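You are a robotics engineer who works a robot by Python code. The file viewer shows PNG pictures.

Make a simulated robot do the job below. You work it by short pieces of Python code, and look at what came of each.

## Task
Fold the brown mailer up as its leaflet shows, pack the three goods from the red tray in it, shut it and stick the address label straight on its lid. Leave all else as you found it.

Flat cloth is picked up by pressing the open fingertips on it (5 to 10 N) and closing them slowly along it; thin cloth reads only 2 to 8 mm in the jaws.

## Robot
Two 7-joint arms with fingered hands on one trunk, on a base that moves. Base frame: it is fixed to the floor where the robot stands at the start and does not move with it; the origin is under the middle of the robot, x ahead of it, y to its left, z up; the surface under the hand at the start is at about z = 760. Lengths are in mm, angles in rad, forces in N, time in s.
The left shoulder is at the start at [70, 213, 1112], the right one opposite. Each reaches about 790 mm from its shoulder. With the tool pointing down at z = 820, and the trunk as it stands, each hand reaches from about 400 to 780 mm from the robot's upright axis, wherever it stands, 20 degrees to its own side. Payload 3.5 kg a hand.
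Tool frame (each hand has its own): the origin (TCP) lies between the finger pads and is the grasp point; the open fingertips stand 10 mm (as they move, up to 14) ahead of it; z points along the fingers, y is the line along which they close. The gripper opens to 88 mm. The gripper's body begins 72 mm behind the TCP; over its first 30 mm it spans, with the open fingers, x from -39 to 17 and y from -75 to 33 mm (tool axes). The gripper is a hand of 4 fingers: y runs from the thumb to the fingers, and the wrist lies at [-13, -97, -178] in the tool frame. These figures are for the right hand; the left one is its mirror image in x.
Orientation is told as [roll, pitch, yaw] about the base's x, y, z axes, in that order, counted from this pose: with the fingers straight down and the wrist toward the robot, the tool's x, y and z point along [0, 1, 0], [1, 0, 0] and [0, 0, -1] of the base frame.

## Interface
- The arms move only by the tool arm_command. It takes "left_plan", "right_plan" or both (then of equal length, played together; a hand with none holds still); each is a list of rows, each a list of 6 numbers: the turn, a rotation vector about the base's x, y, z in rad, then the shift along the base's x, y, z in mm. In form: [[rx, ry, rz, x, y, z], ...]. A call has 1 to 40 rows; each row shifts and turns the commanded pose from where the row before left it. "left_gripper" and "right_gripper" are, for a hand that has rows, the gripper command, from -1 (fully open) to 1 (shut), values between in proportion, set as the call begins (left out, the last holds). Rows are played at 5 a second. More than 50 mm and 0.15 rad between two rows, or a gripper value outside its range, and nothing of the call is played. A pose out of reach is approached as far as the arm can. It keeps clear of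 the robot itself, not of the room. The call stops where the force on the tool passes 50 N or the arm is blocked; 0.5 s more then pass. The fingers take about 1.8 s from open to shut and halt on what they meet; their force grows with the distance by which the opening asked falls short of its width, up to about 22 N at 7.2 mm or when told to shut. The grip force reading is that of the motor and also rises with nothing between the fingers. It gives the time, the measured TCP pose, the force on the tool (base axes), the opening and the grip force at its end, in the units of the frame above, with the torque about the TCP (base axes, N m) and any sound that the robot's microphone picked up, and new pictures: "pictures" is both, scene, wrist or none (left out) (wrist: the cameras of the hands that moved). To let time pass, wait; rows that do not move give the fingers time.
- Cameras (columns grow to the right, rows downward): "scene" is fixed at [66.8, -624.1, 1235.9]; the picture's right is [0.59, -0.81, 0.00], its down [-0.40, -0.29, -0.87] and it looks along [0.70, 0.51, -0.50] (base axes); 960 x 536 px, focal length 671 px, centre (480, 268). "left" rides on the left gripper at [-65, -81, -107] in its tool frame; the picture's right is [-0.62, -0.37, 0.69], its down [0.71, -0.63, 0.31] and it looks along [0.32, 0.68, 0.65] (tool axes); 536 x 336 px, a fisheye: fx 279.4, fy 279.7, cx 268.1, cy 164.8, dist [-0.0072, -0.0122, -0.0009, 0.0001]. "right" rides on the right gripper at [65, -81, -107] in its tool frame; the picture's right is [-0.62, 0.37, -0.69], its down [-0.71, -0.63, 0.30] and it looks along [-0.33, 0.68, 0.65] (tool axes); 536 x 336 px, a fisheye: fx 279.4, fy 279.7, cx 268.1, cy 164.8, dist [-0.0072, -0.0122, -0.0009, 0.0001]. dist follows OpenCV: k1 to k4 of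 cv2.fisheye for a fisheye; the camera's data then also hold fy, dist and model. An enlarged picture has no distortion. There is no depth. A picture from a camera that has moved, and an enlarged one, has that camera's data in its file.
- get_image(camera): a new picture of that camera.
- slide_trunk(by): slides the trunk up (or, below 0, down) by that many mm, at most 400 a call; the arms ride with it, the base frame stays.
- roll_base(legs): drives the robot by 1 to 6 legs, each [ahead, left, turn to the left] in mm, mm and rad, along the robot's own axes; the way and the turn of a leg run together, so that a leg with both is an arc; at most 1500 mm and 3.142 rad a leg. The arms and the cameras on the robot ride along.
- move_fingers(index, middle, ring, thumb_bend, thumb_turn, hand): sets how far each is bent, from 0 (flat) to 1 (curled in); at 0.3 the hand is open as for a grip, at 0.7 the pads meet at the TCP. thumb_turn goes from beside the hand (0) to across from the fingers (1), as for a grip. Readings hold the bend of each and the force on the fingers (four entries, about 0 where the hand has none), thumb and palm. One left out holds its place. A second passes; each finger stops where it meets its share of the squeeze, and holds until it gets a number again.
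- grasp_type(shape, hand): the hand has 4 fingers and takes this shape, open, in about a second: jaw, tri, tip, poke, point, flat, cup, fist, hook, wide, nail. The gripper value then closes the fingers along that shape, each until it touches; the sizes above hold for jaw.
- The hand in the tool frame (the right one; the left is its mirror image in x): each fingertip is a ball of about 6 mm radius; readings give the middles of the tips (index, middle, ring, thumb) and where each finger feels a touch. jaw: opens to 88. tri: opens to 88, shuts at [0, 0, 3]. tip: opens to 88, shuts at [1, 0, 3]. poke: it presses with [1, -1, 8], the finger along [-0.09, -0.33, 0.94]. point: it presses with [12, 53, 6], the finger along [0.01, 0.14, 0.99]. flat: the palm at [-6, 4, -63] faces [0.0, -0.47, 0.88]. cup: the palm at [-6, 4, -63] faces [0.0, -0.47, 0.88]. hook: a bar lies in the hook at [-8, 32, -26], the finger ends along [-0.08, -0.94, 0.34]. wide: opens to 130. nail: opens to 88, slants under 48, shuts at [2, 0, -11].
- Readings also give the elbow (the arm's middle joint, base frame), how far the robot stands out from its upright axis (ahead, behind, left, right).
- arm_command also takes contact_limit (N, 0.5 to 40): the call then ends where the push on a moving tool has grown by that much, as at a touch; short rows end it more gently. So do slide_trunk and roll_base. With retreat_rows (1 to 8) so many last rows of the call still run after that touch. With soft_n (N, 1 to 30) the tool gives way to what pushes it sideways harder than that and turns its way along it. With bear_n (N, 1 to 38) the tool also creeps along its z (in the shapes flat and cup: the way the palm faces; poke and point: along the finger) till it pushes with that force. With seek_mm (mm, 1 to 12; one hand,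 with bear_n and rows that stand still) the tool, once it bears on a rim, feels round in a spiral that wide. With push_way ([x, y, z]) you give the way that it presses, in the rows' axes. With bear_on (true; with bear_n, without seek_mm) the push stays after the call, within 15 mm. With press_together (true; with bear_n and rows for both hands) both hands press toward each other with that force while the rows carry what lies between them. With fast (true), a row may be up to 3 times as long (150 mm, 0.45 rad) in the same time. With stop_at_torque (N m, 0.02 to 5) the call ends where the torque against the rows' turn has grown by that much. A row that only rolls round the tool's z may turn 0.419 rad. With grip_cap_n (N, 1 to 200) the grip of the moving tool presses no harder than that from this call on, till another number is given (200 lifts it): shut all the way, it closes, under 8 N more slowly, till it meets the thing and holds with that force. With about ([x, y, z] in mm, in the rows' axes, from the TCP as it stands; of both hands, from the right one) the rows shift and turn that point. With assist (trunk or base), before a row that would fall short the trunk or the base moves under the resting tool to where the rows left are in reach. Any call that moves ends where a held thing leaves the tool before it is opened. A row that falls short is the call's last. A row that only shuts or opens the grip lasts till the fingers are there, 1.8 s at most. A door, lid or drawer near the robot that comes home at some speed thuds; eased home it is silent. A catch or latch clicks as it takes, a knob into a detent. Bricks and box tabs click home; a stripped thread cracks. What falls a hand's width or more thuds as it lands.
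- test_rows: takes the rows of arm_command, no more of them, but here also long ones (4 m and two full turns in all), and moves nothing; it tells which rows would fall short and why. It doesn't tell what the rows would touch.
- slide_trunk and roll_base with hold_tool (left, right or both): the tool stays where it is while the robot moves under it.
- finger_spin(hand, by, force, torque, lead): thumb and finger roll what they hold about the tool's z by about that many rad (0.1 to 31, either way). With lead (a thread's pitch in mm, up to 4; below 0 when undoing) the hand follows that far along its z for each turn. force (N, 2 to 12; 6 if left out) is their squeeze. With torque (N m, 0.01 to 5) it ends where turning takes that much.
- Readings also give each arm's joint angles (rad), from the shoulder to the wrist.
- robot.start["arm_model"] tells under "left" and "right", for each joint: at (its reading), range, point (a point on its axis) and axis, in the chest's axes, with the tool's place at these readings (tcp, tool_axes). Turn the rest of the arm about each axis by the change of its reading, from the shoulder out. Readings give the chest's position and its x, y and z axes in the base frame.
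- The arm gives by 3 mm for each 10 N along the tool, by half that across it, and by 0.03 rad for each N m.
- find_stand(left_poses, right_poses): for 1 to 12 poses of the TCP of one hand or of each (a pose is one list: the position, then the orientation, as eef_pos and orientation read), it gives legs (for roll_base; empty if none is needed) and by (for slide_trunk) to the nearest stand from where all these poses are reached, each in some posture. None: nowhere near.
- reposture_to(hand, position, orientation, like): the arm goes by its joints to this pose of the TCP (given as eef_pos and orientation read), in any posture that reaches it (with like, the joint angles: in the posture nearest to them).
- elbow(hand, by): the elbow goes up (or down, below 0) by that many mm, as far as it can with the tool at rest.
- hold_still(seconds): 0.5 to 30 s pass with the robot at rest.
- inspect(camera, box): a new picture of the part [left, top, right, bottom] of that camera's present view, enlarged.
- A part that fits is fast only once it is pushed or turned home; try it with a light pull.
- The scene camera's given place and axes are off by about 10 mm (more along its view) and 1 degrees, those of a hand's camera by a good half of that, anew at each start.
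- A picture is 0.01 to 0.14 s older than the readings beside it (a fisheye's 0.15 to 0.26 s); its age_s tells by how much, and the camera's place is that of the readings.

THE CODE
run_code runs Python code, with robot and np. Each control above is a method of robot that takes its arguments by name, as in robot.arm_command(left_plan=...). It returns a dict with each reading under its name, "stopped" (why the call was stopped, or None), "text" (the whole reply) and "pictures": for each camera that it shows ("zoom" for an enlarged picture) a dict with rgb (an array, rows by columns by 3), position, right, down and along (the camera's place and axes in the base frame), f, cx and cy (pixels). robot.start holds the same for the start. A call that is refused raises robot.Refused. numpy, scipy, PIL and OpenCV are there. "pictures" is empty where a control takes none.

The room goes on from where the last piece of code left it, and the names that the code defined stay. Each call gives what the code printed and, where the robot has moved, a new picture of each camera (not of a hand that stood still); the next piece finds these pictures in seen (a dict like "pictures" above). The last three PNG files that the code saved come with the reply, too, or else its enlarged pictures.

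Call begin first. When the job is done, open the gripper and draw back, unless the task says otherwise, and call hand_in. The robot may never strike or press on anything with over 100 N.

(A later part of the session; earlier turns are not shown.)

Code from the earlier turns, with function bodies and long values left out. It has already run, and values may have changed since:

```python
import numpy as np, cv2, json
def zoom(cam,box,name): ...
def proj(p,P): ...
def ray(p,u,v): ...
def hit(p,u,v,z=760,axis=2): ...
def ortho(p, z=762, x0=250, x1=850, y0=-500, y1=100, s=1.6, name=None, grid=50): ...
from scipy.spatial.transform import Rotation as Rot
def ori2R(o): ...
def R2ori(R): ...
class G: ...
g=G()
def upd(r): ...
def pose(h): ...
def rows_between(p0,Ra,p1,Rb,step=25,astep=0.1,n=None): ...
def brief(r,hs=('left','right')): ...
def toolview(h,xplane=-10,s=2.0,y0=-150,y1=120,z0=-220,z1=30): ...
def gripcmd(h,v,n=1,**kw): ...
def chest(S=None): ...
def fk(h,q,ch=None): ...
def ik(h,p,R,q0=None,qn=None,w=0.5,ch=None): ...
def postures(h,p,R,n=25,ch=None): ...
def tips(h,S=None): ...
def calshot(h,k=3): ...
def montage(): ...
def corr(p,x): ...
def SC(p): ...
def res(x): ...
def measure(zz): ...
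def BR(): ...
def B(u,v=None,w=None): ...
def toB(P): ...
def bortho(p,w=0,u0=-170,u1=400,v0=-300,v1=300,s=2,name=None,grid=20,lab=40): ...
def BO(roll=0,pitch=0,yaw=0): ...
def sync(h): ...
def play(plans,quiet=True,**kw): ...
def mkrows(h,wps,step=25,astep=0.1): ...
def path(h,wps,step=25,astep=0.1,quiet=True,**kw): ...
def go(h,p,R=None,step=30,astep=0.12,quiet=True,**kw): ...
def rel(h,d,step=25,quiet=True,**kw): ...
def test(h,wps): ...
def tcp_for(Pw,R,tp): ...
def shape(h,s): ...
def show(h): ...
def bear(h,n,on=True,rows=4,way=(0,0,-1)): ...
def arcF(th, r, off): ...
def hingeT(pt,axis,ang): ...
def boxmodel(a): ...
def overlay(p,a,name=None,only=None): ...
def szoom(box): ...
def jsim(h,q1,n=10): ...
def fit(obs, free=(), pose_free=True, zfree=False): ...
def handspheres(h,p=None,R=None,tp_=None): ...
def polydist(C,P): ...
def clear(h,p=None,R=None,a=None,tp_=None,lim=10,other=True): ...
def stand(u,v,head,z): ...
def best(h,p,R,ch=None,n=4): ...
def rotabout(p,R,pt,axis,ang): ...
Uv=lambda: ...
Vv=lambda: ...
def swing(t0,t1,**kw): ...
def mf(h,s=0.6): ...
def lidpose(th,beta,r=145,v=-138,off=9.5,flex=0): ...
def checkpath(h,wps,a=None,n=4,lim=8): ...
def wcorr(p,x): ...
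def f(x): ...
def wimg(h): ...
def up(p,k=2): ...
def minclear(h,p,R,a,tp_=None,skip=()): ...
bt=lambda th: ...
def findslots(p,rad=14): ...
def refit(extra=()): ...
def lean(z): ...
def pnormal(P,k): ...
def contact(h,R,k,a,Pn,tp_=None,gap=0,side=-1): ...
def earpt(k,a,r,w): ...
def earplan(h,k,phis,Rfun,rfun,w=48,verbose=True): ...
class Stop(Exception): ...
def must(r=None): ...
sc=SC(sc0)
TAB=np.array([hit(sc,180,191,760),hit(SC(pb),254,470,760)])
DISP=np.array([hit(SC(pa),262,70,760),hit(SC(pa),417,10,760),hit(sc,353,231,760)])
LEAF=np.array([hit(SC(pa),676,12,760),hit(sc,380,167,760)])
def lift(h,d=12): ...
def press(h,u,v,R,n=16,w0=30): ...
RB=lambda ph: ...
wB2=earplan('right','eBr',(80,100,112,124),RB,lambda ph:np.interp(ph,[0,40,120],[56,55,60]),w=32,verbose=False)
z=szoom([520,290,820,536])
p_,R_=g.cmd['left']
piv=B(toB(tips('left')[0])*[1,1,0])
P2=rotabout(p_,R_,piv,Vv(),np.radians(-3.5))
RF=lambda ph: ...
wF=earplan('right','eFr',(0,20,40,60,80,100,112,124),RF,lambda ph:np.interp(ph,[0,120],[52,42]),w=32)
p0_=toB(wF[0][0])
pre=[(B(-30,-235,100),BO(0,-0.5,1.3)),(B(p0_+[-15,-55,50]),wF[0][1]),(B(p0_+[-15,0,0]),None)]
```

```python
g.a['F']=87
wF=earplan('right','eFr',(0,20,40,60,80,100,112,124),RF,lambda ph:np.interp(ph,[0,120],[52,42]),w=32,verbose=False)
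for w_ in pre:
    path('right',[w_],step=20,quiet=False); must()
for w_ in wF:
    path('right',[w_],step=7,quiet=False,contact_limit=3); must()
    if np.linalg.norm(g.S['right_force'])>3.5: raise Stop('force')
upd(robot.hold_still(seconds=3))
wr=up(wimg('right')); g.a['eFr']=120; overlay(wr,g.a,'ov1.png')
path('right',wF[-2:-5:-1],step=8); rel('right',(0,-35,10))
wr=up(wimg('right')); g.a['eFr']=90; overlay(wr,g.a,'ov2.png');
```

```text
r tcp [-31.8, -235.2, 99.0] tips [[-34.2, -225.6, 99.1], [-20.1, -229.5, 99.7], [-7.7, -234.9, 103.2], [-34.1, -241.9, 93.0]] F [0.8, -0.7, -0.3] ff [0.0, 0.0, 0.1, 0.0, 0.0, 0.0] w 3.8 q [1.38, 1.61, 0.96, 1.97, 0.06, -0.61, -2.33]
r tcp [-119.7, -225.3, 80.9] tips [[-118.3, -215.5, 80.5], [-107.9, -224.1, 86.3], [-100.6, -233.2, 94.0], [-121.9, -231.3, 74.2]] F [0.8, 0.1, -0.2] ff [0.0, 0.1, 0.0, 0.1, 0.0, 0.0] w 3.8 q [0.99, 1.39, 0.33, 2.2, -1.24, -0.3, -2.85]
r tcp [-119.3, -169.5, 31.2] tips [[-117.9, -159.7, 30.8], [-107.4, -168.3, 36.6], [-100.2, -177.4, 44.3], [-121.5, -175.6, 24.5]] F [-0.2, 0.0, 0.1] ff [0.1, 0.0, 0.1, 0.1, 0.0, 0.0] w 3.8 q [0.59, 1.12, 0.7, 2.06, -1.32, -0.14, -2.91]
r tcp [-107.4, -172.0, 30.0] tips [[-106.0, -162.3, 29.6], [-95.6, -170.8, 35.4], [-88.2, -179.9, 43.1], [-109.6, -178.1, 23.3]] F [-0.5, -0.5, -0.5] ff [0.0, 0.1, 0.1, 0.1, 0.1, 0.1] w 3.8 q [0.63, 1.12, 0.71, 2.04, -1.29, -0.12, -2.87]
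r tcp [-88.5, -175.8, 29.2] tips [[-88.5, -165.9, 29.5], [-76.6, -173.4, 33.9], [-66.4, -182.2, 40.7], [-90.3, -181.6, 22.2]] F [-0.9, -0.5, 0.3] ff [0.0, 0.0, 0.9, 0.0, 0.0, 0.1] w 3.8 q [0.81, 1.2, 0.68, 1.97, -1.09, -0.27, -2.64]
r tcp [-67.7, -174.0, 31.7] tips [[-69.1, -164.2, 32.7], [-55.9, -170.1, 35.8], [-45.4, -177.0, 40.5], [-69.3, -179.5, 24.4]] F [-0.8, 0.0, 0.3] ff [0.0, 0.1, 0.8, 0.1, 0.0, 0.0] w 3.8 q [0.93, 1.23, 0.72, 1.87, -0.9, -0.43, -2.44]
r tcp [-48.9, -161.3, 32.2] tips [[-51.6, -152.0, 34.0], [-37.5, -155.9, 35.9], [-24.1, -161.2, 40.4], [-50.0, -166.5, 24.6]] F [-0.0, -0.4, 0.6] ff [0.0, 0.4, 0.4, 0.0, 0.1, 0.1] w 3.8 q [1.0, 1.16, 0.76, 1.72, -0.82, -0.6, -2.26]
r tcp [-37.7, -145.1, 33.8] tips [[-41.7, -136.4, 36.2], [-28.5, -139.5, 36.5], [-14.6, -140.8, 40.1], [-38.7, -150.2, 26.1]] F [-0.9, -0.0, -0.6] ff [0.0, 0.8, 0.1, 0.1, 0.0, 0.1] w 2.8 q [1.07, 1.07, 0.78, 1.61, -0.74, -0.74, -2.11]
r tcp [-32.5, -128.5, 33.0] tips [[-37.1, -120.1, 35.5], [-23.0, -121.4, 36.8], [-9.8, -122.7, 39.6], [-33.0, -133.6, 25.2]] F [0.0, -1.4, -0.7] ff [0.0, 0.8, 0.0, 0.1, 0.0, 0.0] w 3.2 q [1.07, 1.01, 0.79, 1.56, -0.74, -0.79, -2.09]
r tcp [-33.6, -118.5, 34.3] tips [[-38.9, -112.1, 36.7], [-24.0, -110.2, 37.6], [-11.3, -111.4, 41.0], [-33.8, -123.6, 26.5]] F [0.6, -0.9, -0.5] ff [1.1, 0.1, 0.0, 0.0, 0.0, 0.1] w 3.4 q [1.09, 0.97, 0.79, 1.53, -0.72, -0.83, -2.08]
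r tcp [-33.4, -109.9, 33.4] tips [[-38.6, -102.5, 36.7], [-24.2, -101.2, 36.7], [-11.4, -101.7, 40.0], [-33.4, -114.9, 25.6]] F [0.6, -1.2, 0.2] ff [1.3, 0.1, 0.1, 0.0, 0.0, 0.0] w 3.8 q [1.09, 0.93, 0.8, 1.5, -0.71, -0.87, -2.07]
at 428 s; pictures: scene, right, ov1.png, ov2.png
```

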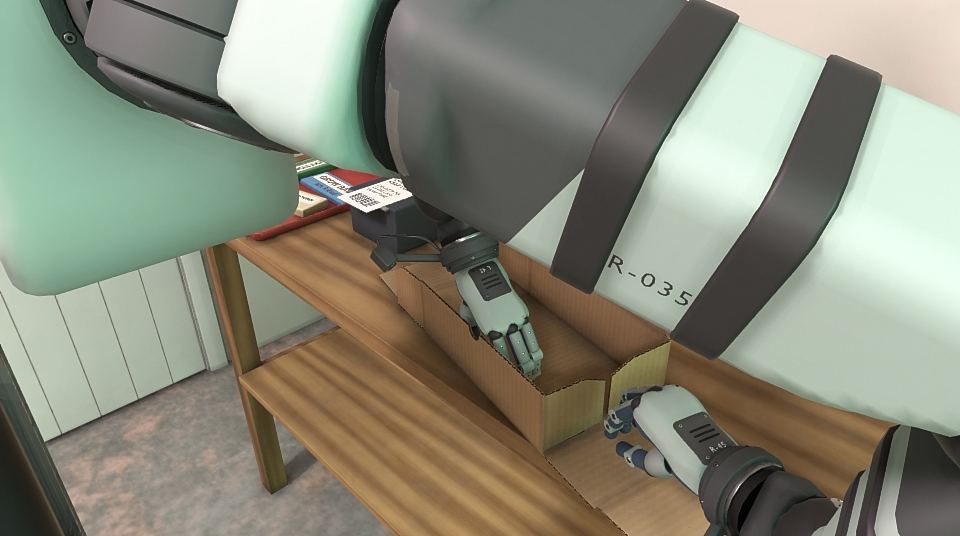

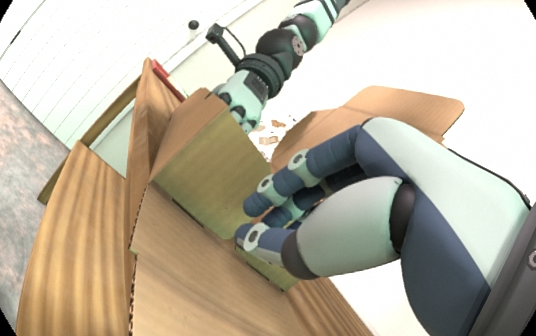

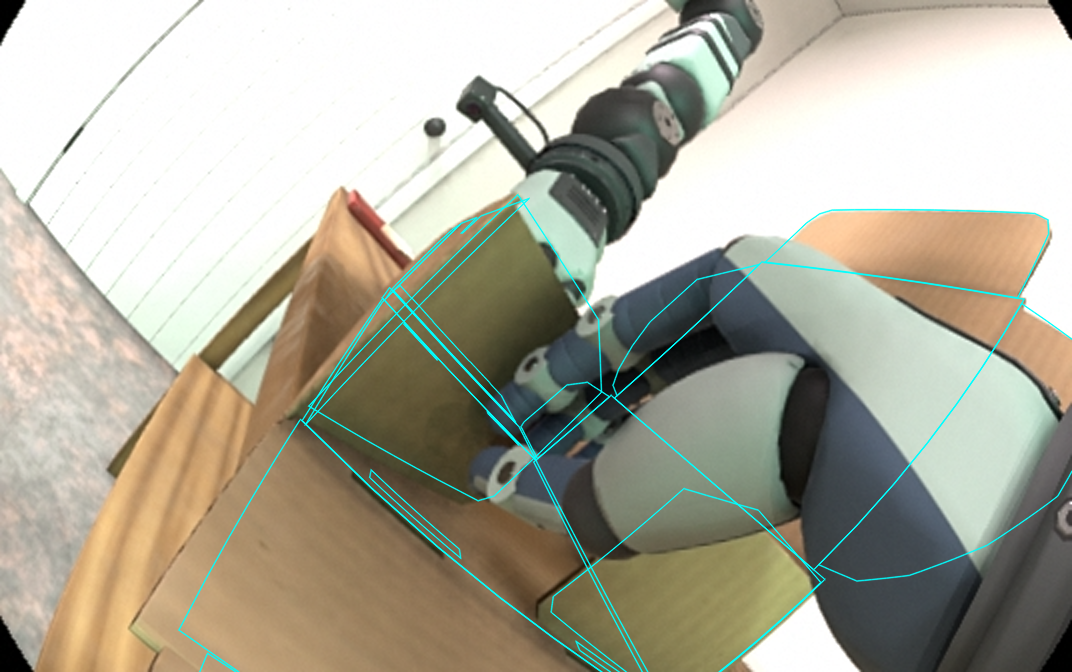

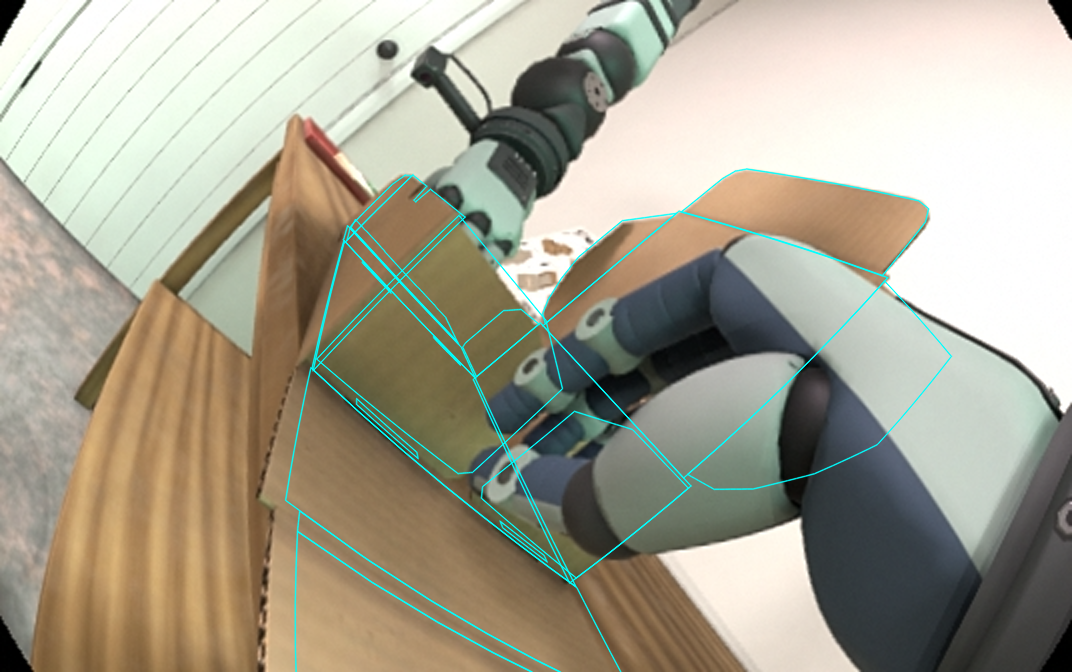

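```python
g.a.update(eFr=92,F=90)
def vline(p,u,v,xy):
    o,d=ray(p,u,v); t=((np.array(xy)-o[:2])@d[:2])/(d[:2]@d[:2]); return (o+t*d)
print(vline(sc,393,212,(699,-13)).round(), hit(sc,343,197,830).round(),hit(sc,366,212,830).round())
e1=DISP[1]-DISP[0]; e2=DISP[2]-DISP[0]
top=np.array([DISP[0],DISP[1],DISP[1]+e2,DISP[2]])+[0,0,72]; ex=e1/np.linalg.norm(e1); ey=e2/np.linalg.norm(e2)
OBST={'dispTop':top,'dispR':np.array([DISP[0],DISP[1],top[1],top[0]]),'dispF':np.array([DISP[0],DISP[2],top[3],top[0]]),
 'label':np.array([top[0]+15*ey,top[0]+15*ey-30*ex,top[3]-15*ey-30*ex,top[3]-15*ey])}
ld=LEAF[1]-LEAF[0]; ld/=np.linalg.norm(ld); ln=np.array([ld[1],-ld[0],0])
o,d=ray(sc,612,44); t=((LEAF[0]-o)@ld)/(d@ld); LT=o+t*d; print('leaf top',LT.round())
OBST['leaf']=np.array([LEAF[0],LEAF[1],LEAF[1]+LT-LEAF[0],LT])
def obst(h,p,R,tp_=None):
    C,r_,nm=handspheres(h,p,R,tp_); m=(999,'')
    for k,P in OBST.items():
        d=polydist(C,P)-r_; i=d.argmin()
        if d[i]<m[0]: m=(int(d[i]),k+':'+nm[i])
    return m
rel('right',(0,-20,70)); 
lift('left',10); path('left',[(B(-40,20,40),BO(0,0,-1.57)),(B(-25,60,110),BO(0,0,-1.5)),(B(-15,170,120),BO(0,-0.2,-1.4))]); gripcmd('left',0.92)
gripcmd('right',-0.3)
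path('right',[(B(-10,-150,130),BO(0,0,1.57)),(B(-10,-10,110),BO(0,0,1.57))],quiet=False)
press('right',-10,-10,BO(0,0,1.57),n=16)
z=refit(('right',)); overlay(z,g.a,'ov1.png')
def earplan(h,k,phis,Rfun,rfun,w=48,verbose=True):
    out=[]
    for ph in phis:
        a=dict(g.a); a[k]=ph; R=Rfun(ph)
        p,R,who=contact(h,R,k,a,earpt(k,a,rfun(ph),w)); out.append((p,R))
        if verbose: print(ph,toB(p).round(),who,minclear(h,p,R,a,skip=(k,)),obst(h,p,R),round(best(h,p,R,n=3)[0],2))
    return out
phs=(0,20,40,60,80,100,112,124)
RBl=lambda ph:BO(np.interp(ph,[0,60],[-0.15,0]),np.interp(ph,[0,80,120],[-0.45,-0.45,-0.55]),np.interp(ph,[0,80],[-1.4,-1.5]))
wB=earplan('left','eBl',phs,RBl,lambda ph:np.interp(ph,[0,40,120],[56,55,60]),w=32)
```

```text
[698. -12. 830.] [695.  86. 830.] [676.  20. 830.]
leaf top [1016. -181. 1024.]
r tcp [-10.5, -11.9, 111.7] tips [[-15.9, 22.5, 108.2], [-1.8, 23.0, 108.4], [12.3, 22.7, 112.3], [-10.8, -47.1, 108.8]] F [0.2, -0.8, 0.0] ff [0.0, 0.0, 0.1, 0.0, 0.0, 0.0] w 56.4 q [1.78, 0.64, 0.88, 2.06, 0.35, 0.03, -1.7]
r tcp [-9.8, -8.0, 9.9] tips [[-14.7, 27.5, 6.3], [-1.0, 26.9, 6.8], [13.1, 26.5, 10.7], [-10.0, -44.6, 7.1]] F [-1.4, -1.3, 17.9] ff [0.0, 6.5, 0.0, 0.0, 10.8, 0.0] w 58.8 q [1.51, 0.54, 0.82, 1.82, 0.17, 0.06, -1.88]
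[]
right ['slot1l']
0 [ 90. 175.  31.] f0 (np.float64(15.2), 'Wl:f0') (26, 'dispTop:cam') 0.73
20 [ 76. 177.  31.] f0 (np.float64(15.0), 'Wl:f0') (21, 'dispTop:cam') 0.86
40 [ 62. 177.  31.] f0 (np.float64(16.1), 'Wl:f1') (18, 'dispTop:cam') 0.84
60 [ 44. 172.  32.] f0 (np.float64(13.2), 'Wl:f2') (21, 'dispTop:cam') 0.75
80 [ 26. 156.  32.] f0 (np.float64(16.0), 'Wl:f2') (38, 'dispTop:wrist') 0.73
100 [ 15. 138.  32.] f2 (np.float64(18.8), 'Ol:tip3') (31, 'dispTop:wrist') 0.69
112 [ 11. 127.  32.] f2 (np.float64(18.6), 'Ol:tip3') (27, 'dispTop:wrist') 0.67
124 [  9. 115.  32.] f2 (np.float64(18.5), 'base:tip3') (28, 'dispTop:wrist') 0.66
at 446 s; pictures: scene, right, left, ov1.png
```

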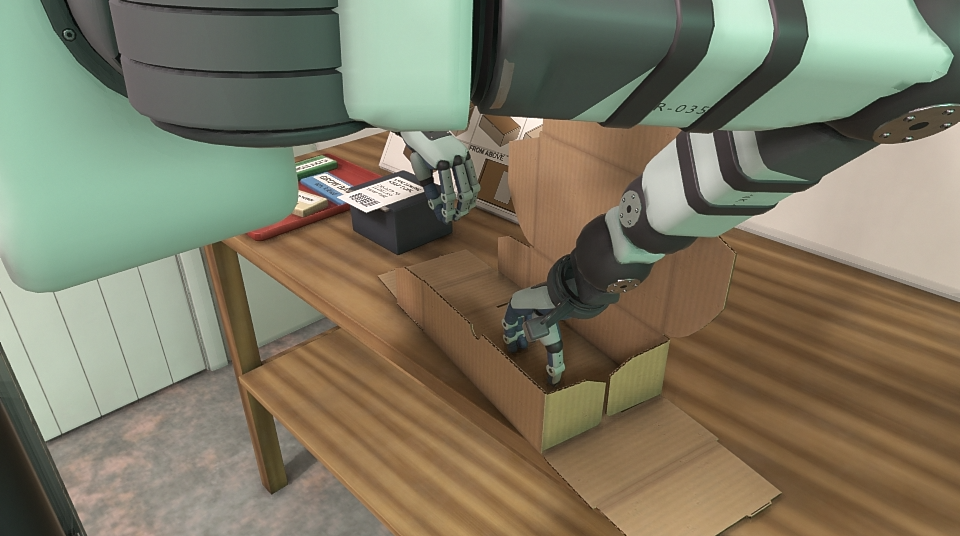

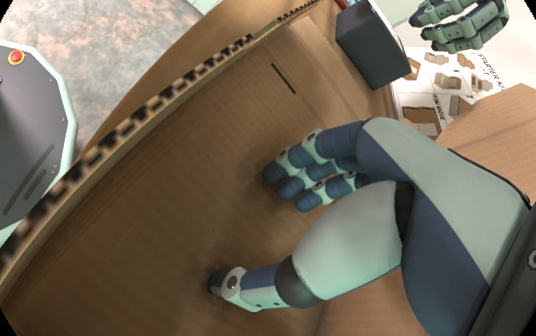

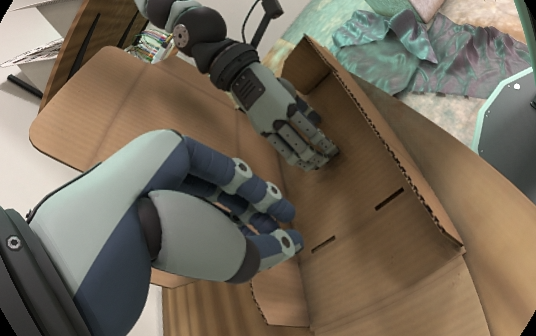

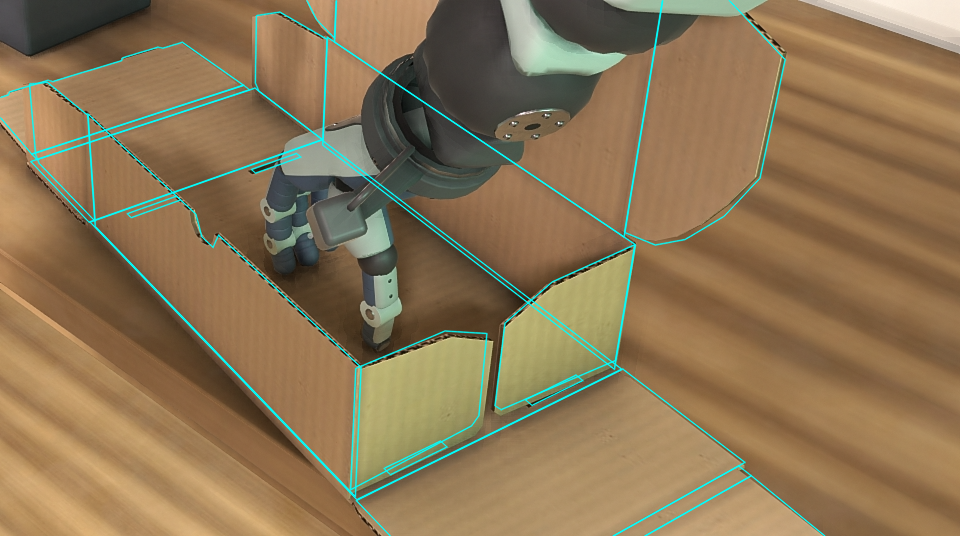

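```python
def checkpath(h,wps,a=None,n=4,skip=()):
    p,R=g.cmd[h]; worst=[(999,''),(999,''),(999,'')]
    h2='left' if h=='right' else 'right'; C2,r2,n2=handspheres(h2)
    for j,(p1,R1) in enumerate(wps):
        R1=R if R1 is None else R1
        rv=Rot.from_matrix(R1@R.T).as_rotvec()
        for s_ in np.linspace(0,1,n+1)[1:]:
            pp,RR=p+(p1-p)*s_,Rot.from_rotvec(rv*s_).as_matrix()@R
            C,r_,nm=handspheres(h,pp,RR); D=np.linalg.norm(C[:,None]-C2[None],axis=2)-r_[:,None]-r2[None]
            for i,x in enumerate((minclear(h,pp,RR,a or g.a,skip=skip),obst(h,pp,RR),(round(D.min()),'hand'))):
                if x[0]<worst[i][0]: worst[i]=(float(x[0]),x[1]+'@%d'%j)
        p,R=p1,R1
    print(worst); test(h,wps); return min(w_[0] for w_ in worst)
g.a.update(eFr=88,eBr=90)
p0_=toB(wB[0][0])
pre=[(B(20,215,105),wB[0][1]),(B(p0_+[12,32,55]),None),(B(p0_+[12,0,0]),None)]
if checkpath('left',pre)<4: raise Stop('clear')
test('left',pre+wB)
for w_ in pre:
    path('left',[w_],step=20,quiet=False); must()
for w_ in wB:
    path('left',[w_],step=7,quiet=False,contact_limit=3); must()
    if np.linalg.norm(g.S['left_force'])>3.3: raise Stop('force')
upd(robot.hold_still(seconds=3))
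z=szoom([400,200,640,380]); g.a['eBl']=120; overlay(z,g.a,'ov1.png')
path('left',wB[-2:-5:-1],step=8); rel('left',(0,20,20))
z=szoom([400,200,640,380]); g.a['eBl']=90; overlay(z,g.a,'ov2.png');
```

```text
[(10.7, 'Wl:f0@1'), (28.0, 'dispTop:cam@2'), (129.0, 'hand@2')]
every row is in reach
every row is in reach
l tcp [19.1, 215.5, 106.3] tips [[15.7, 206.9, 107.6], [29.3, 207.9, 105.9], [43.1, 210.6, 106.6], [17.3, 223.1, 99.9]] F [0.6, -0.5, 0.4] ff [0.1, 0.0, 0.1, 0.0, 0.0, 0.0] w 3.7 q [1.66, 0.76, 0.55, 1.43, -0.4, -0.92, -1.76]
l tcp [102.5, 207.4, 86.3] tips [[99.1, 198.7, 87.6], [112.7, 199.8, 85.9], [126.5, 202.5, 86.6], [100.7, 215.0, 79.9]] F [0.0, -0.6, 0.3] ff [0.0, 0.0, 0.0, 0.0, 0.0, 0.1] w 3.7 q [1.37, 0.54, 0.84, 0.87, -0.41, -1.16, -1.62]
l tcp [102.4, 173.4, 30.3] tips [[98.9, 164.8, 31.6], [112.5, 165.8, 29.9], [126.3, 168.5, 30.6], [100.5, 181.0, 23.9]] F [0.3, -0.5, 0.1] ff [0.0, 0.0, 0.0, 0.0, 0.0, 0.0] w 3.7 q [1.2, 0.41, 0.92, 0.66, -0.4, -1.16, -1.66]
l tcp [89.5, 176.1, 30.8] tips [[86.0, 167.4, 32.1], [99.6, 168.5, 30.4], [113.4, 171.2, 31.1], [87.6, 183.7, 24.5]] F [0.5, -0.2, 0.1] ff [0.0, 0.0, 0.0, 0.0, 0.0, 0.1] w 3.7 q [1.24, 0.46, 0.86, 0.78, -0.43, -1.1, -1.66]
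l tcp [75.6, 176.7, 30.7] tips [[71.9, 167.5, 30.7], [85.8, 169.1, 30.8], [99.5, 171.8, 31.9], [74.1, 184.3, 24.2]] F [1.7, -0.3, 1.0] ff [1.0, 0.0, 0.0, 0.0, 0.1, 0.1] w 3.7 q [1.28, 0.51, 0.79, 0.92, -0.48, -1.01, -1.7]
l tcp [61.6, 177.2, 30.0] tips [[55.8, 169.2, 31.4], [71.7, 169.4, 30.5], [85.4, 172.1, 32.4], [60.4, 184.8, 23.6]] F [1.5, -0.3, -0.2] ff [1.3, 0.0, 0.0, 0.0, 0.0, 0.1] w 5.0 q [1.34, 0.55, 0.7, 1.06, -0.52, -0.91, -1.76]
l tcp [44.6, 172.2, 33.8] tips [[41.3, 164.7, 34.7], [54.6, 164.4, 34.7], [68.2, 166.9, 37.1], [43.8, 179.9, 27.3]] F [1.6, -0.1, 0.3] ff [1.1, 0.0, 0.0, 0.1, 0.0, 0.0] w 3.5 q [1.4, 0.6, 0.66, 1.22, -0.48, -0.82, -1.86]
l tcp [25.4, 156.4, 31.5] tips [[20.6, 146.8, 32.2], [35.2, 149.0, 32.1], [48.9, 150.5, 34.8], [24.7, 164.1, 25.1]] F [0.8, 0.7, 0.4] ff [0.1, 1.8, 0.1, 0.0, 0.0, 0.0] w 3.9 q [1.43, 0.6, 0.6, 1.32, -0.48, -0.76, -1.9]
l tcp [13.7, 138.0, 33.3] tips [[8.9, 128.5, 34.4], [23.2, 131.3, 34.6], [37.1, 132.3, 37.2], [13.1, 145.4, 26.5]] F [0.2, 0.8, -0.3] ff [0.0, 0.9, 0.0, 0.0, 0.0, 0.0] w 4.6 q [1.41, 0.6, 0.61, 1.37, -0.52, -0.72, -1.92]
l tcp [10.7, 127.4, 32.3] tips [[5.9, 117.9, 33.7], [20.2, 119.6, 33.0], [34.1, 121.9, 36.4], [10.1, 134.7, 25.3]] F [1.0, 1.0, -0.4] ff [0.0, 0.7, 0.0, 0.1, 0.0, 0.0] w 3.8 q [1.39, 0.59, 0.63, 1.38, -0.54, -0.71, -1.92]
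l tcp [8.3, 115.1, 32.7] tips [[3.6, 105.6, 34.3], [17.8, 107.3, 33.6], [32.1, 110.9, 37.0], [7.7, 122.1, 25.5]] F [-1.0, 1.0, -0.3] ff [0.1, 0.0, 1.2, 0.0, 0.0, 0.1] w 3.2 q [1.37, 0.58, 0.64, 1.38, -0.55, -0.69, -1.91]
at 465 s; pictures: scene, right, left, ov1.png, ov2.png
```

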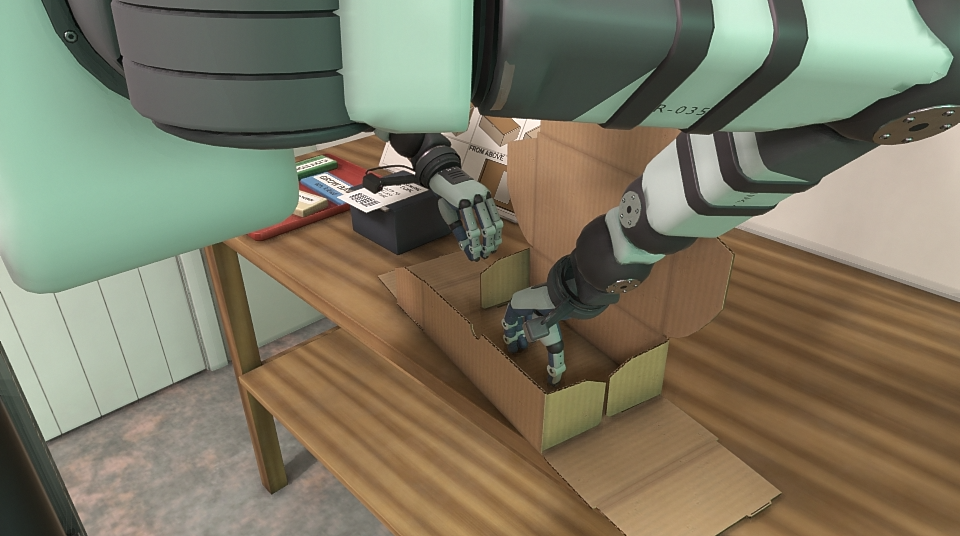

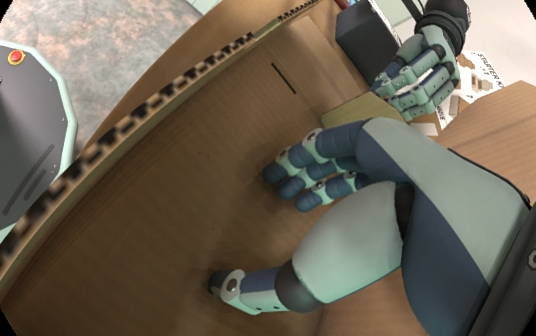

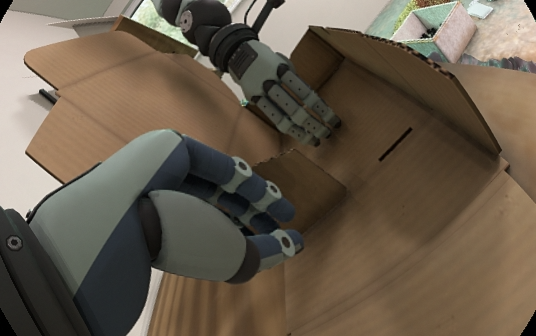

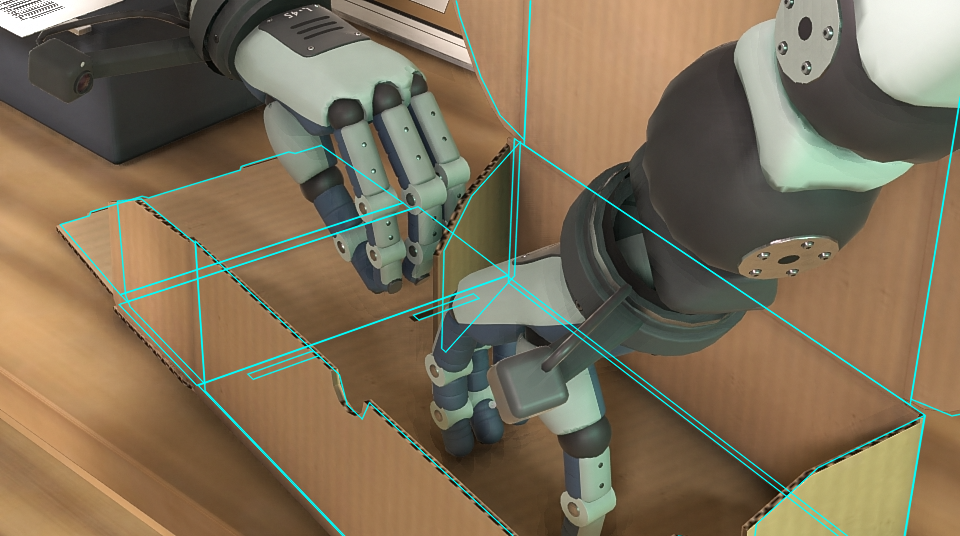

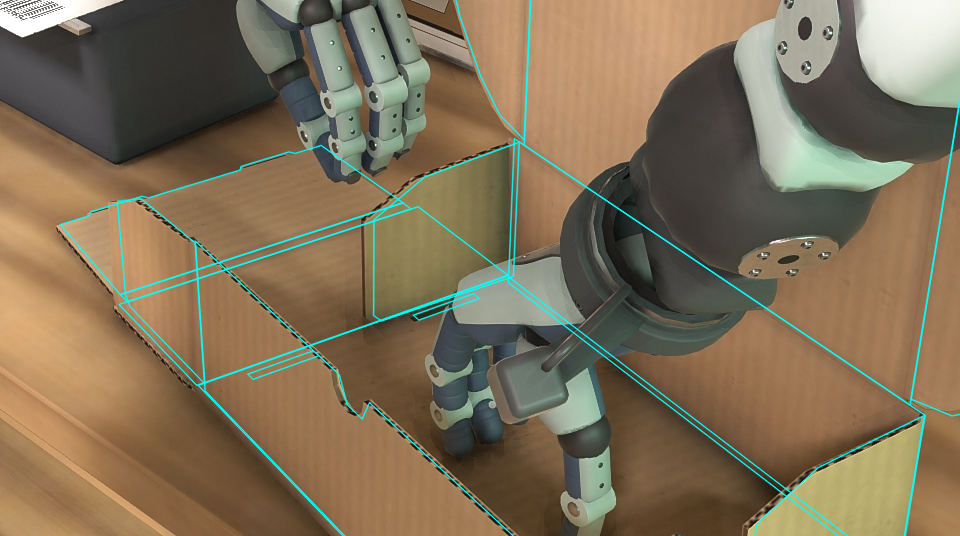

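```python
g.a['eBl']=89
RFl=lambda ph:BO(np.interp(ph,[0,80],[0.25,0]),np.interp(ph,[0,60,120],[-0.45,-0.45,-0.5]),np.interp(ph,[0,90,124],[-1.2,-1.45,-1.6]))
wF=earplan('left','eFl',(0,20,40,60,80,100,114,128),RFl,lambda ph:np.interp(ph,[0,120],[52,42]),w=32)
p0_=toB(wF[0][0])
pre=[(B(-20,190,110),BO(0,-0.35,-1.4)),(B(p0_+[-15,20,70]),wF[0][1]),(B(p0_+[-15,0,0]),None)]
if checkpath('left',pre)<4: raise Stop('clear')
test('left',pre+wF)
for w_ in pre:
    path('left',[w_],step=20,quiet=False); must()
for w_ in wF:
    path('left',[w_],step=7,quiet=False,contact_limit=3); must()
    if np.linalg.norm(g.S['left_force'])>3.3: raise Stop('force')
upd(robot.hold_still(seconds=3))
path('left',wF[-2:-5:-1],step=8); rel('left',(0,20,40))
z=szoom([400,200,640,380]); g.a['eFl']=90; overlay(z,g.a,'ov2.png');
wl=up(wimg('left')); overlay(wl,g.a,'ov1.png');
```

```text
0 [-110.  171.   31.] f2 (np.float64(32.4), 'Ol:tip1') (100, 'label:flange') 0.47
20 [-94. 178.  31.] f2 (np.float64(23.8), 'Ol:tip3') (72, 'label:flange') 0.57
40 [-72. 178.  31.] f2 (np.float64(18.1), 'Ol:tip3') (49, 'label:flange') 0.68
60 [-52. 169.  31.] f2 (np.float64(18.1), 'Ol:tip3') (39, 'label:link') 0.71
80 [-38. 154.  31.] f0 (np.float64(17.9), 'Ol:tip3') (34, 'label:wrist') 0.69
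100 [-30. 140.  31.] f0 (np.float64(4.7), 'eBl:f2') (32, 'dispTop:wrist') 0.69
114 [-27. 128.  31.] f0 (np.float64(0.8), 'eBl:f2') (32, 'dispTop:wrist') 0.69
128 [-27. 115.  31.] f0 (np.float64(8.5), 'eBl:tip2') (36, 'dispTop:wrist') 0.7
[(17.8, 'eFl:f2@2'), (52.0, 'label:cam@0'), (114.0, 'hand@0')]
every row is in reach
every row is in reach
l tcp [-20.8, 191.1, 109.6] tips [[-24.5, 181.1, 109.4], [-10.7, 184.4, 108.6], [3.4, 187.3, 112.0], [-22.3, 199.4, 104.0]] F [-0.3, -0.0, -0.8] ff [0.0, 0.1, 0.1, 0.0, 0.0, 0.1] w 3.4 q [1.86, 0.81, 0.38, 1.82, -0.29, -0.55, -1.99]
l tcp [-124.4, 190.8, 101.0] tips [[-125.0, 180.1, 100.5], [-112.9, 187.3, 102.9], [-101.5, 194.2, 109.3], [-126.8, 198.2, 94.7]] F [-0.2, 0.7, 0.3] ff [0.0, 0.1, 0.1, 0.1, 0.0, 0.0] w 3.4 q [1.84, 1.22, 0.09, 2.28, -0.5, -0.14, -2.56]
l tcp [-125.5, 170.2, 30.0] tips [[-126.1, 159.5, 29.6], [-114.0, 166.7, 31.9], [-102.6, 173.5, 38.2], [-127.9, 177.6, 23.6]] F [-0.9, 0.1, -0.1] ff [0.1, 0.1, 0.0, 0.0, 0.1, 0.1] w 3.4 q [1.35, 1.0, 0.34, 2.07, -0.74, -0.09, -2.57]
l tcp [-110.1, 170.8, 30.4] tips [[-110.7, 160.1, 29.9], [-98.6, 167.3, 32.3], [-87.2, 174.2, 38.6], [-112.5, 178.3, 24.1]] F [0.5, -0.7, -0.1] ff [0.1, 0.1, 0.0, 0.1, 0.0, 0.0] w 3.4 q [1.37, 0.98, 0.36, 2.04, -0.73, -0.09, -2.52]
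l tcp [-93.3, 180.2, 30.8] tips [[-94.7, 169.6, 30.6], [-82.0, 175.8, 32.1], [-69.7, 181.9, 37.7], [-95.4, 187.7, 24.4]] F [-0.2, -0.2, 0.5] ff [0.0, 0.0, 0.7, 0.1, 0.1, 0.0] w 3.4 q [1.46, 0.94, 0.35, 1.95, -0.64, -0.22, -2.38]
l tcp [-72.8, 178.4, 32.1] tips [[-75.0, 168.0, 32.2], [-61.8, 173.2, 33.0], [-48.8, 178.4, 37.9], [-74.6, 186.0, 25.6]] F [-1.0, -0.2, -0.7] ff [0.0, 0.1, 0.8, 0.0, 0.0, 0.0] w 3.4 q [1.48, 0.89, 0.41, 1.84, -0.56, -0.33, -2.26]
l tcp [-51.8, 168.8, 30.6] tips [[-54.9, 158.6, 31.0], [-41.3, 162.7, 30.9], [-27.6, 166.7, 34.9], [-53.3, 176.4, 24.2]] F [-0.7, 0.5, -0.1] ff [0.0, 0.1, 0.8, 0.0, 0.0, 0.0] w 3.4 q [1.48, 0.8, 0.45, 1.72, -0.52, -0.44, -2.14]
l tcp [-37.7, 152.7, 29.5] tips [[-41.7, 142.8, 30.4], [-28.1, 146.2, 30.9], [-13.0, 148.4, 34.4], [-38.9, 160.3, 22.9]] F [-0.5, 1.1, -0.4] ff [0.0, 1.1, 0.0, 0.0, 0.0, 0.1] w 4.4 q [1.46, 0.72, 0.5, 1.61, -0.5, -0.55, -2.05]
l tcp [-30.4, 139.5, 31.5] tips [[-35.0, 129.9, 32.5], [-20.9, 131.5, 32.2], [-6.1, 133.7, 36.6], [-31.1, 147.0, 24.8]] F [-0.5, 0.9, -0.5] ff [0.1, 0.7, 0.1, 0.0, 0.0, 0.0] w 3.7 q [1.44, 0.66, 0.53, 1.54, -0.5, -0.61, -2.02]
l tcp [-27.5, 127.4, 29.8] tips [[-32.8, 118.1, 30.9], [-18.1, 119.4, 31.2], [-3.5, 121.9, 33.4], [-27.7, 134.9, 23.0]] F [-1.5, 0.1, 0.3] ff [0.0, 0.5, 1.6, 0.1, 0.0, 0.0] w 4.3 q [1.43, 0.61, 0.55, 1.49, -0.5, -0.67, -2.01]
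l tcp [-26.6, 115.3, 30.8] tips [[-31.4, 108.3, 32.1], [-16.6, 105.1, 31.6], [-3.7, 106.1, 35.3], [-26.5, 122.8, 24.0]] F [-0.3, -0.2, -0.6] ff [0.8, 0.0, 0.0, 0.0, 0.1, 0.0] w 3.8 q [1.43, 0.57, 0.55, 1.48, -0.5, -0.69, -2.01]
at 483 s; pictures: scene, left, ov2.png, ov1.png
```

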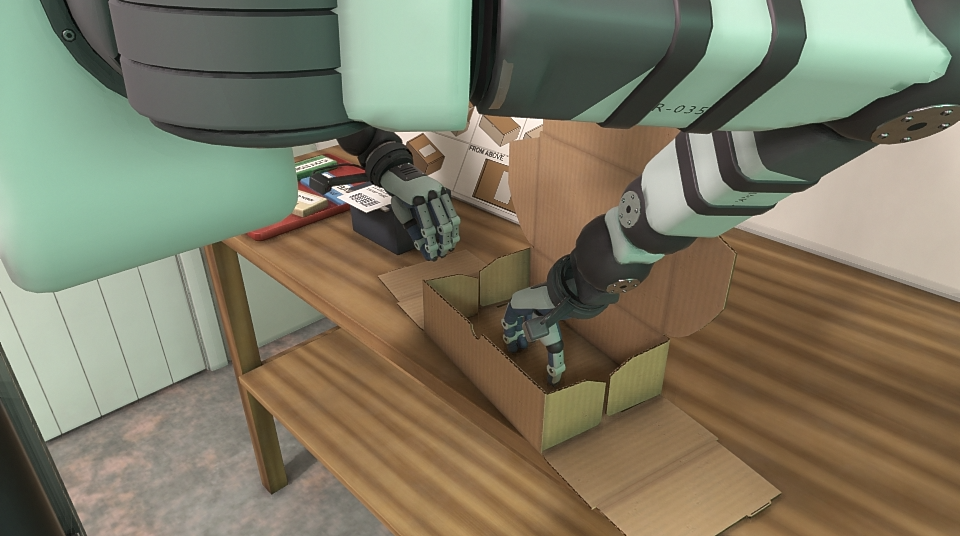

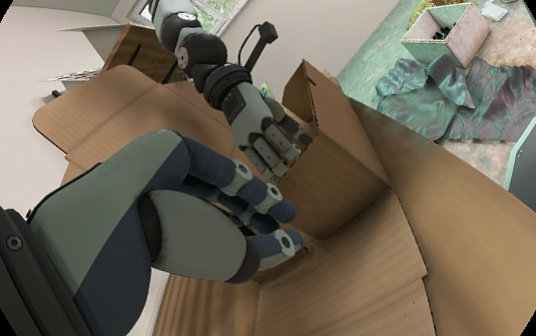

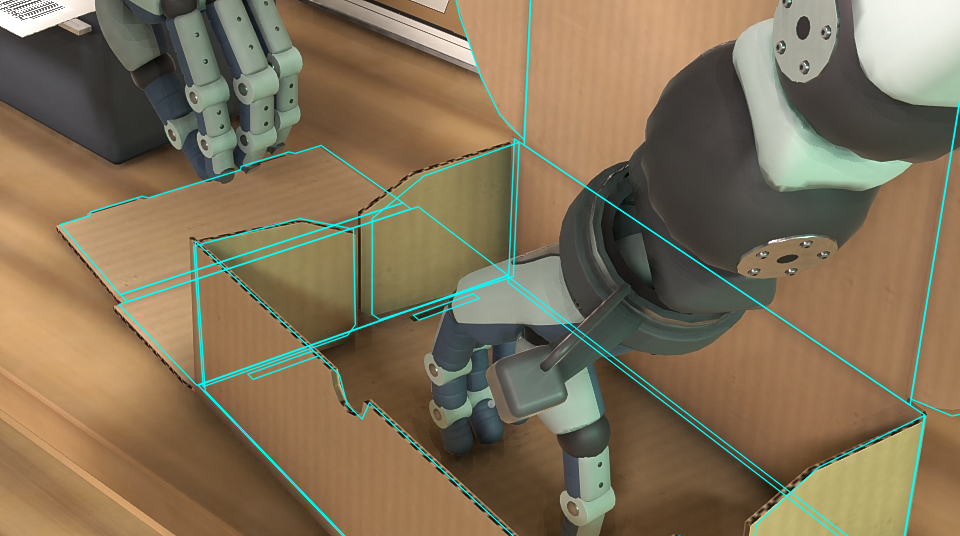

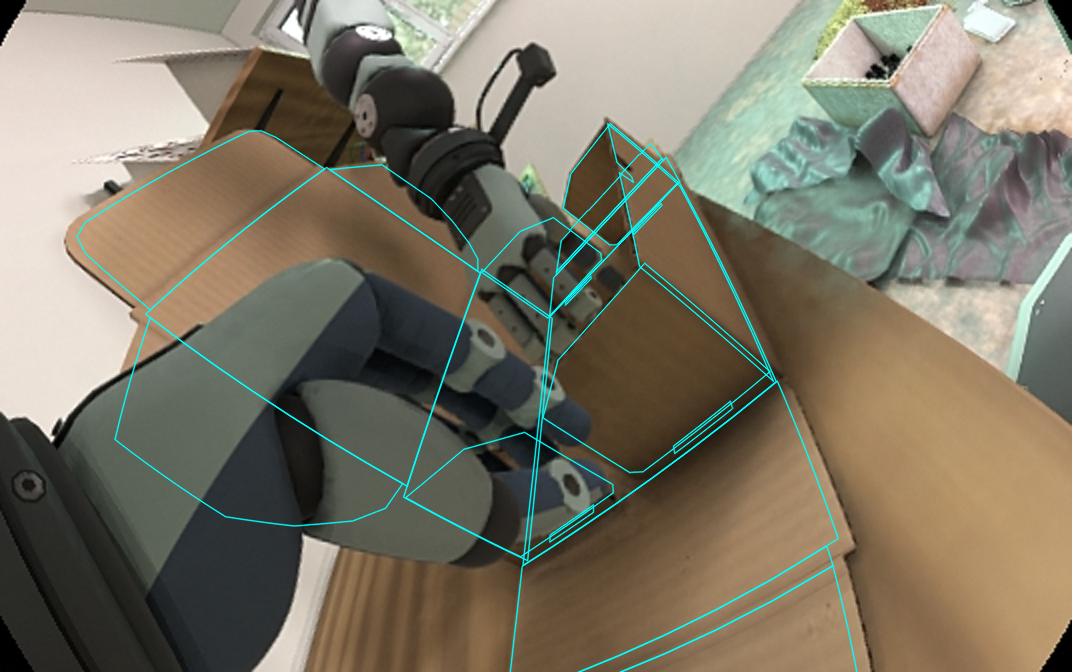

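```python
g.a.update(eFl=94,eBl=83)
wB=earplan('left','eBl',(70,95,112,124,133),RBl,lambda ph:np.interp(ph,[0,40,90,130],[56,55,52,56]),w=32)
pre=[(wB[0][0]+[0,0,25],wB[0][1])]
checkpath('left',pre+wB[:1])
path('left',pre,step=15)
for w_ in wB:
    path('left',[w_],step=7,quiet=False,contact_limit=3); must()
upd(robot.hold_still(seconds=3))
path('left',wB[-2::-1],step=8); rel('left',(-20,0,60))
z=szoom([400,200,640,380]); g.a['eBl']=92; overlay(z,g.a,'ov2.png');
```

```text
70 [ 38. 164.  32.] f0 (np.float64(9.7), 'Wl:f2') (29, 'dispTop:cam') 0.74
95 [ 23. 143.  32.] f2 (np.float64(17.8), 'Wl:palm') (32, 'dispTop:wrist') 0.7
112 [ 15. 130.  32.] f2 (np.float64(7.7), 'eFl:f0') (27, 'dispTop:wrist') 0.67
124 [ 12. 118.  32.] f2 (np.float64(5.5), 'eFl:f0') (27, 'dispTop:wrist') 0.66
133 [ 12. 108.  32.] f2 (np.float64(9.5), 'eFl:tip3') (31, 'dispTop:wrist') 0.66
[(3.8, 'Wl:f2@0'), (29.0, 'dispTop:cam@1'), (92.0, 'hand@1')]
every row is in reach
l tcp [38.2, 164.5, 29.9] tips [[33.8, 155.8, 29.0], [47.3, 157.1, 30.2], [62.0, 157.7, 33.9], [37.4, 172.2, 23.4]] F [-0.5, 1.3, -0.6] ff [0.0, 0.0, 0.0, 0.0, 0.0, 0.0] w 2.7 q [1.4, 0.59, 0.63, 1.24, -0.51, -0.8, -1.86]
l tcp [22.7, 142.9, 31.7] tips [[18.3, 134.2, 31.0], [31.8, 135.4, 32.3], [46.5, 136.1, 36.1], [22.1, 150.5, 25.0]] F [0.6, 0.3, 0.2] ff [0.0, 0.1, 0.0, 0.0, 0.1, 0.0] w 2.7 q [1.41, 0.58, 0.61, 1.32, -0.52, -0.74, -1.89]
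l tcp [16.1, 130.5, 31.6] tips [[11.6, 121.8, 31.3], [26.9, 123.4, 32.3], [39.8, 123.9, 36.3], [15.5, 137.8, 24.6]] F [-0.8, 0.0, 0.4] ff [0.1, 0.0, 0.3, 0.1, 0.0, 0.0] w 1.8 q [1.38, 0.58, 0.63, 1.34, -0.55, -0.73, -1.89]
l tcp [12.2, 117.8, 32.3] tips [[7.7, 109.0, 32.1], [22.6, 109.8, 32.3], [36.4, 113.7, 36.4], [11.6, 124.9, 25.2]] F [-0.2, 1.1, -0.2] ff [0.0, 0.0, 0.9, 0.1, 0.0, 0.1] w 2.7 q [1.37, 0.57, 0.64, 1.35, -0.56, -0.71, -1.89]
l tcp [10.8, 109.1, 32.1] tips [[6.3, 100.4, 32.0], [21.2, 101.1, 32.1], [35.1, 102.7, 36.9], [10.2, 116.2, 25.0]] F [-1.0, 0.9, 0.9] ff [0.0, 0.1, 1.0, 0.1, 0.0, 0.0] w 2.7 q [1.37, 0.56, 0.64, 1.37, -0.56, -0.69, -1.89]
at 497 s; pictures: scene, left, ov2.png
```

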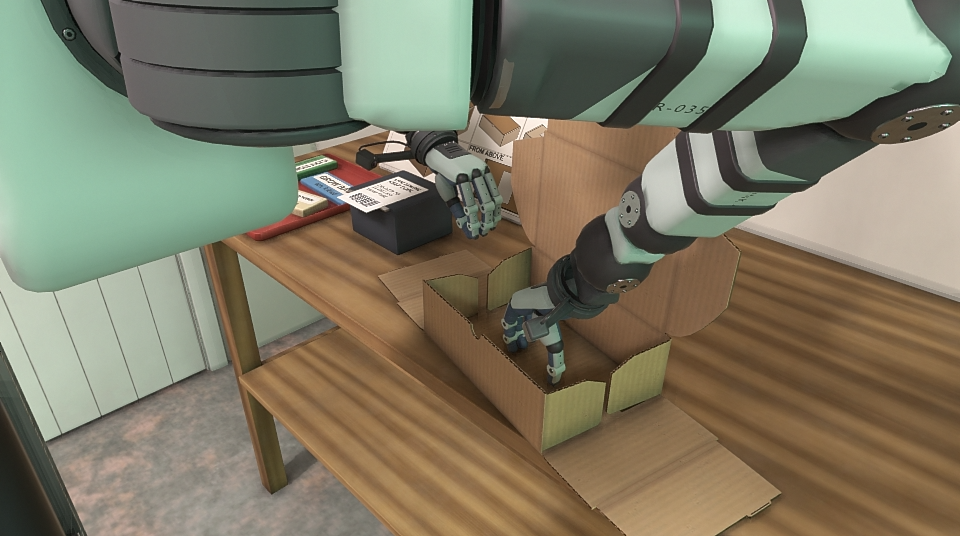

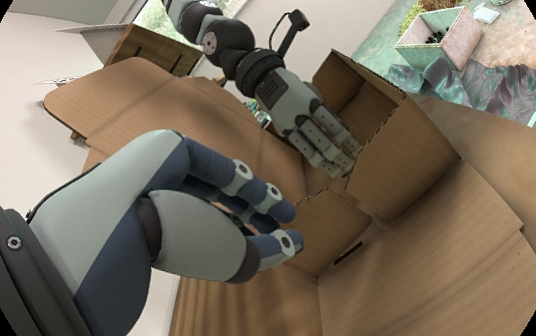

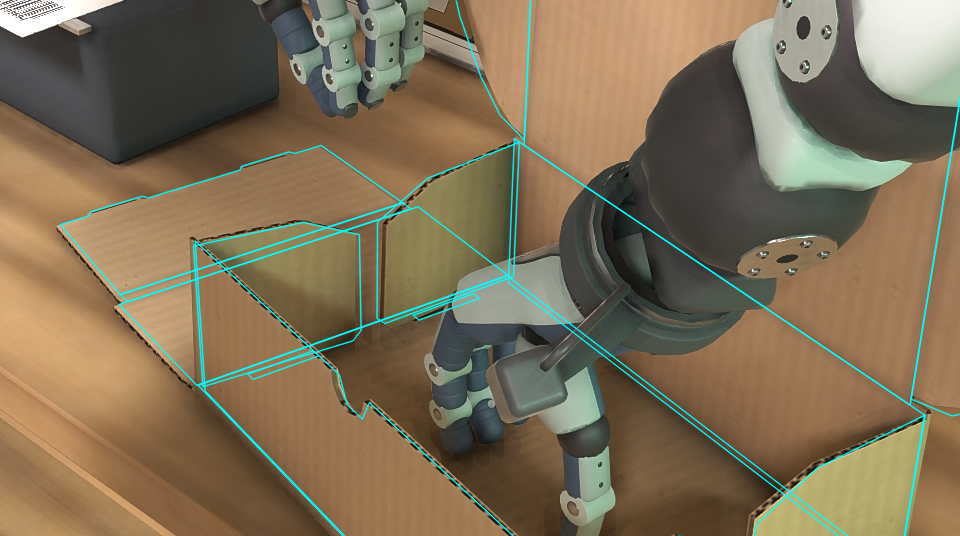

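```python
g.a.update(eFl=95,eBl=97,B=87)
lift('right',12); path('right',[(B(-15,-15,115),None),(B(-30,-260,130),BO(0,-0.15,1.45))],quiet=False); must()
gripcmd('left',0.0)
path('left',[(B(-8,110,115),BO(0,-0.1,-1.57)),(B(-8,50,105),BO(0,0,-1.57))]); must()
press('left',-8,50,BO(0,0,-1.57),n=18); clear('left')
shape('right','flat'); TF=np.array(g.S['right_fingertips']); print(TF)
z=refit(('left',)); overlay(z,g.a,'ov1.png')
Rs=BO(0,-0.3,1.45); tp=TF[2]
print(((TF-tp)@Rs.T@BR()).round())
wp=[(tcp_for(B(-75,-320,60),Rs,tp),Rs),(tcp_for(B(-75,-305,-28),Rs,tp),Rs),(tcp_for(B(-64,-255,-28),Rs,tp),Rs)]
checkpath('right',wp); print([ik('right',*w_)[0].round(2) for w_ in wp])
def tabledist(h,p,R):
    C,r_,nm=handspheres(h,p,R); e=(TAB[0]-TAB[1]); e/=np.linalg.norm(e); n=np.array([-e[1],e[0],0])
    d=np.hypot(np.maximum((C-TAB[1])@n,0),np.maximum(C[:,2]-760,0))-r_; i=d.argmin(); return round(d[i],1),nm[i]
print([tabledist('right',*w_) for w_ in wp])
```

```text
>> stopped in row 2 (right hand): the held thing left the tool; the commanded pose is now the measured one
r tcp [-29.8, -260.8, 129.7] tips [[-31.0, -227.1, 131.4], [-16.5, -227.3, 131.9], [-3.3, -229.6, 135.7], [-33.0, -294.6, 122.6]] F [-0.8, -0.6, 0.5] ff [0.0, 0.0, 0.1, 0.0, 0.0, 0.0] w 55.1 q [2.27, 1.68, 0.59, 2.06, 0.84, -0.43, -2.42]
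l tcp [-7.7, 47.5, 10.0] tips [[-12.3, 16.1, 7.2], [0.9, 18.2, 7.3], [15.1, 20.4, 9.5], [-7.8, 77.0, 7.2]] F [-1.8, 2.4, 18.0] ff [0.4, 5.5, 0.0, 0.0, 12.0, 0.1] w 45.9 q [1.66, 0.16, 0.5, 1.62, -0.12, -0.21, -1.78]
base:tip0 1,tip1 1,tip2 3,tip3 1 | table tip3 4 | hand f0-tip1 234
[[  9.8  77.7 -17.1]
 [ -9.8  82.5 -10.8]
 [-26.6  76.3 -14.3]
 [ 40.5  42.8 -36.9]]
[]
left []
[[-36.   5.   3.]
 [-16.   9.  -2.]
 [  0.   0.   0.]
 [-71. -30.  12.]]
[(-3.8, 'Ir:f2@2'), (528.0, 'dispTop:tip1@0'), (221.0, 'hand@0')]
every row is in reach
[array([ 1.98,  1.71,  0.35,  1.55,  0.6 , -0.9 , -2.95]), array([ 2.95,  1.84, -0.74,  1.33,  0.46, -0.86, -2.98]), array([ 2.95,  1.9 , -0.64,  1.44,  0.56, -0.71, -2.98])]
[(np.float64(68.5), 'tip2'), (np.float64(31.3), 'tip2'), (np.float64(10.8), 'tip2')]
at 512 s; pictures: scene, right, left, ov1.png
```

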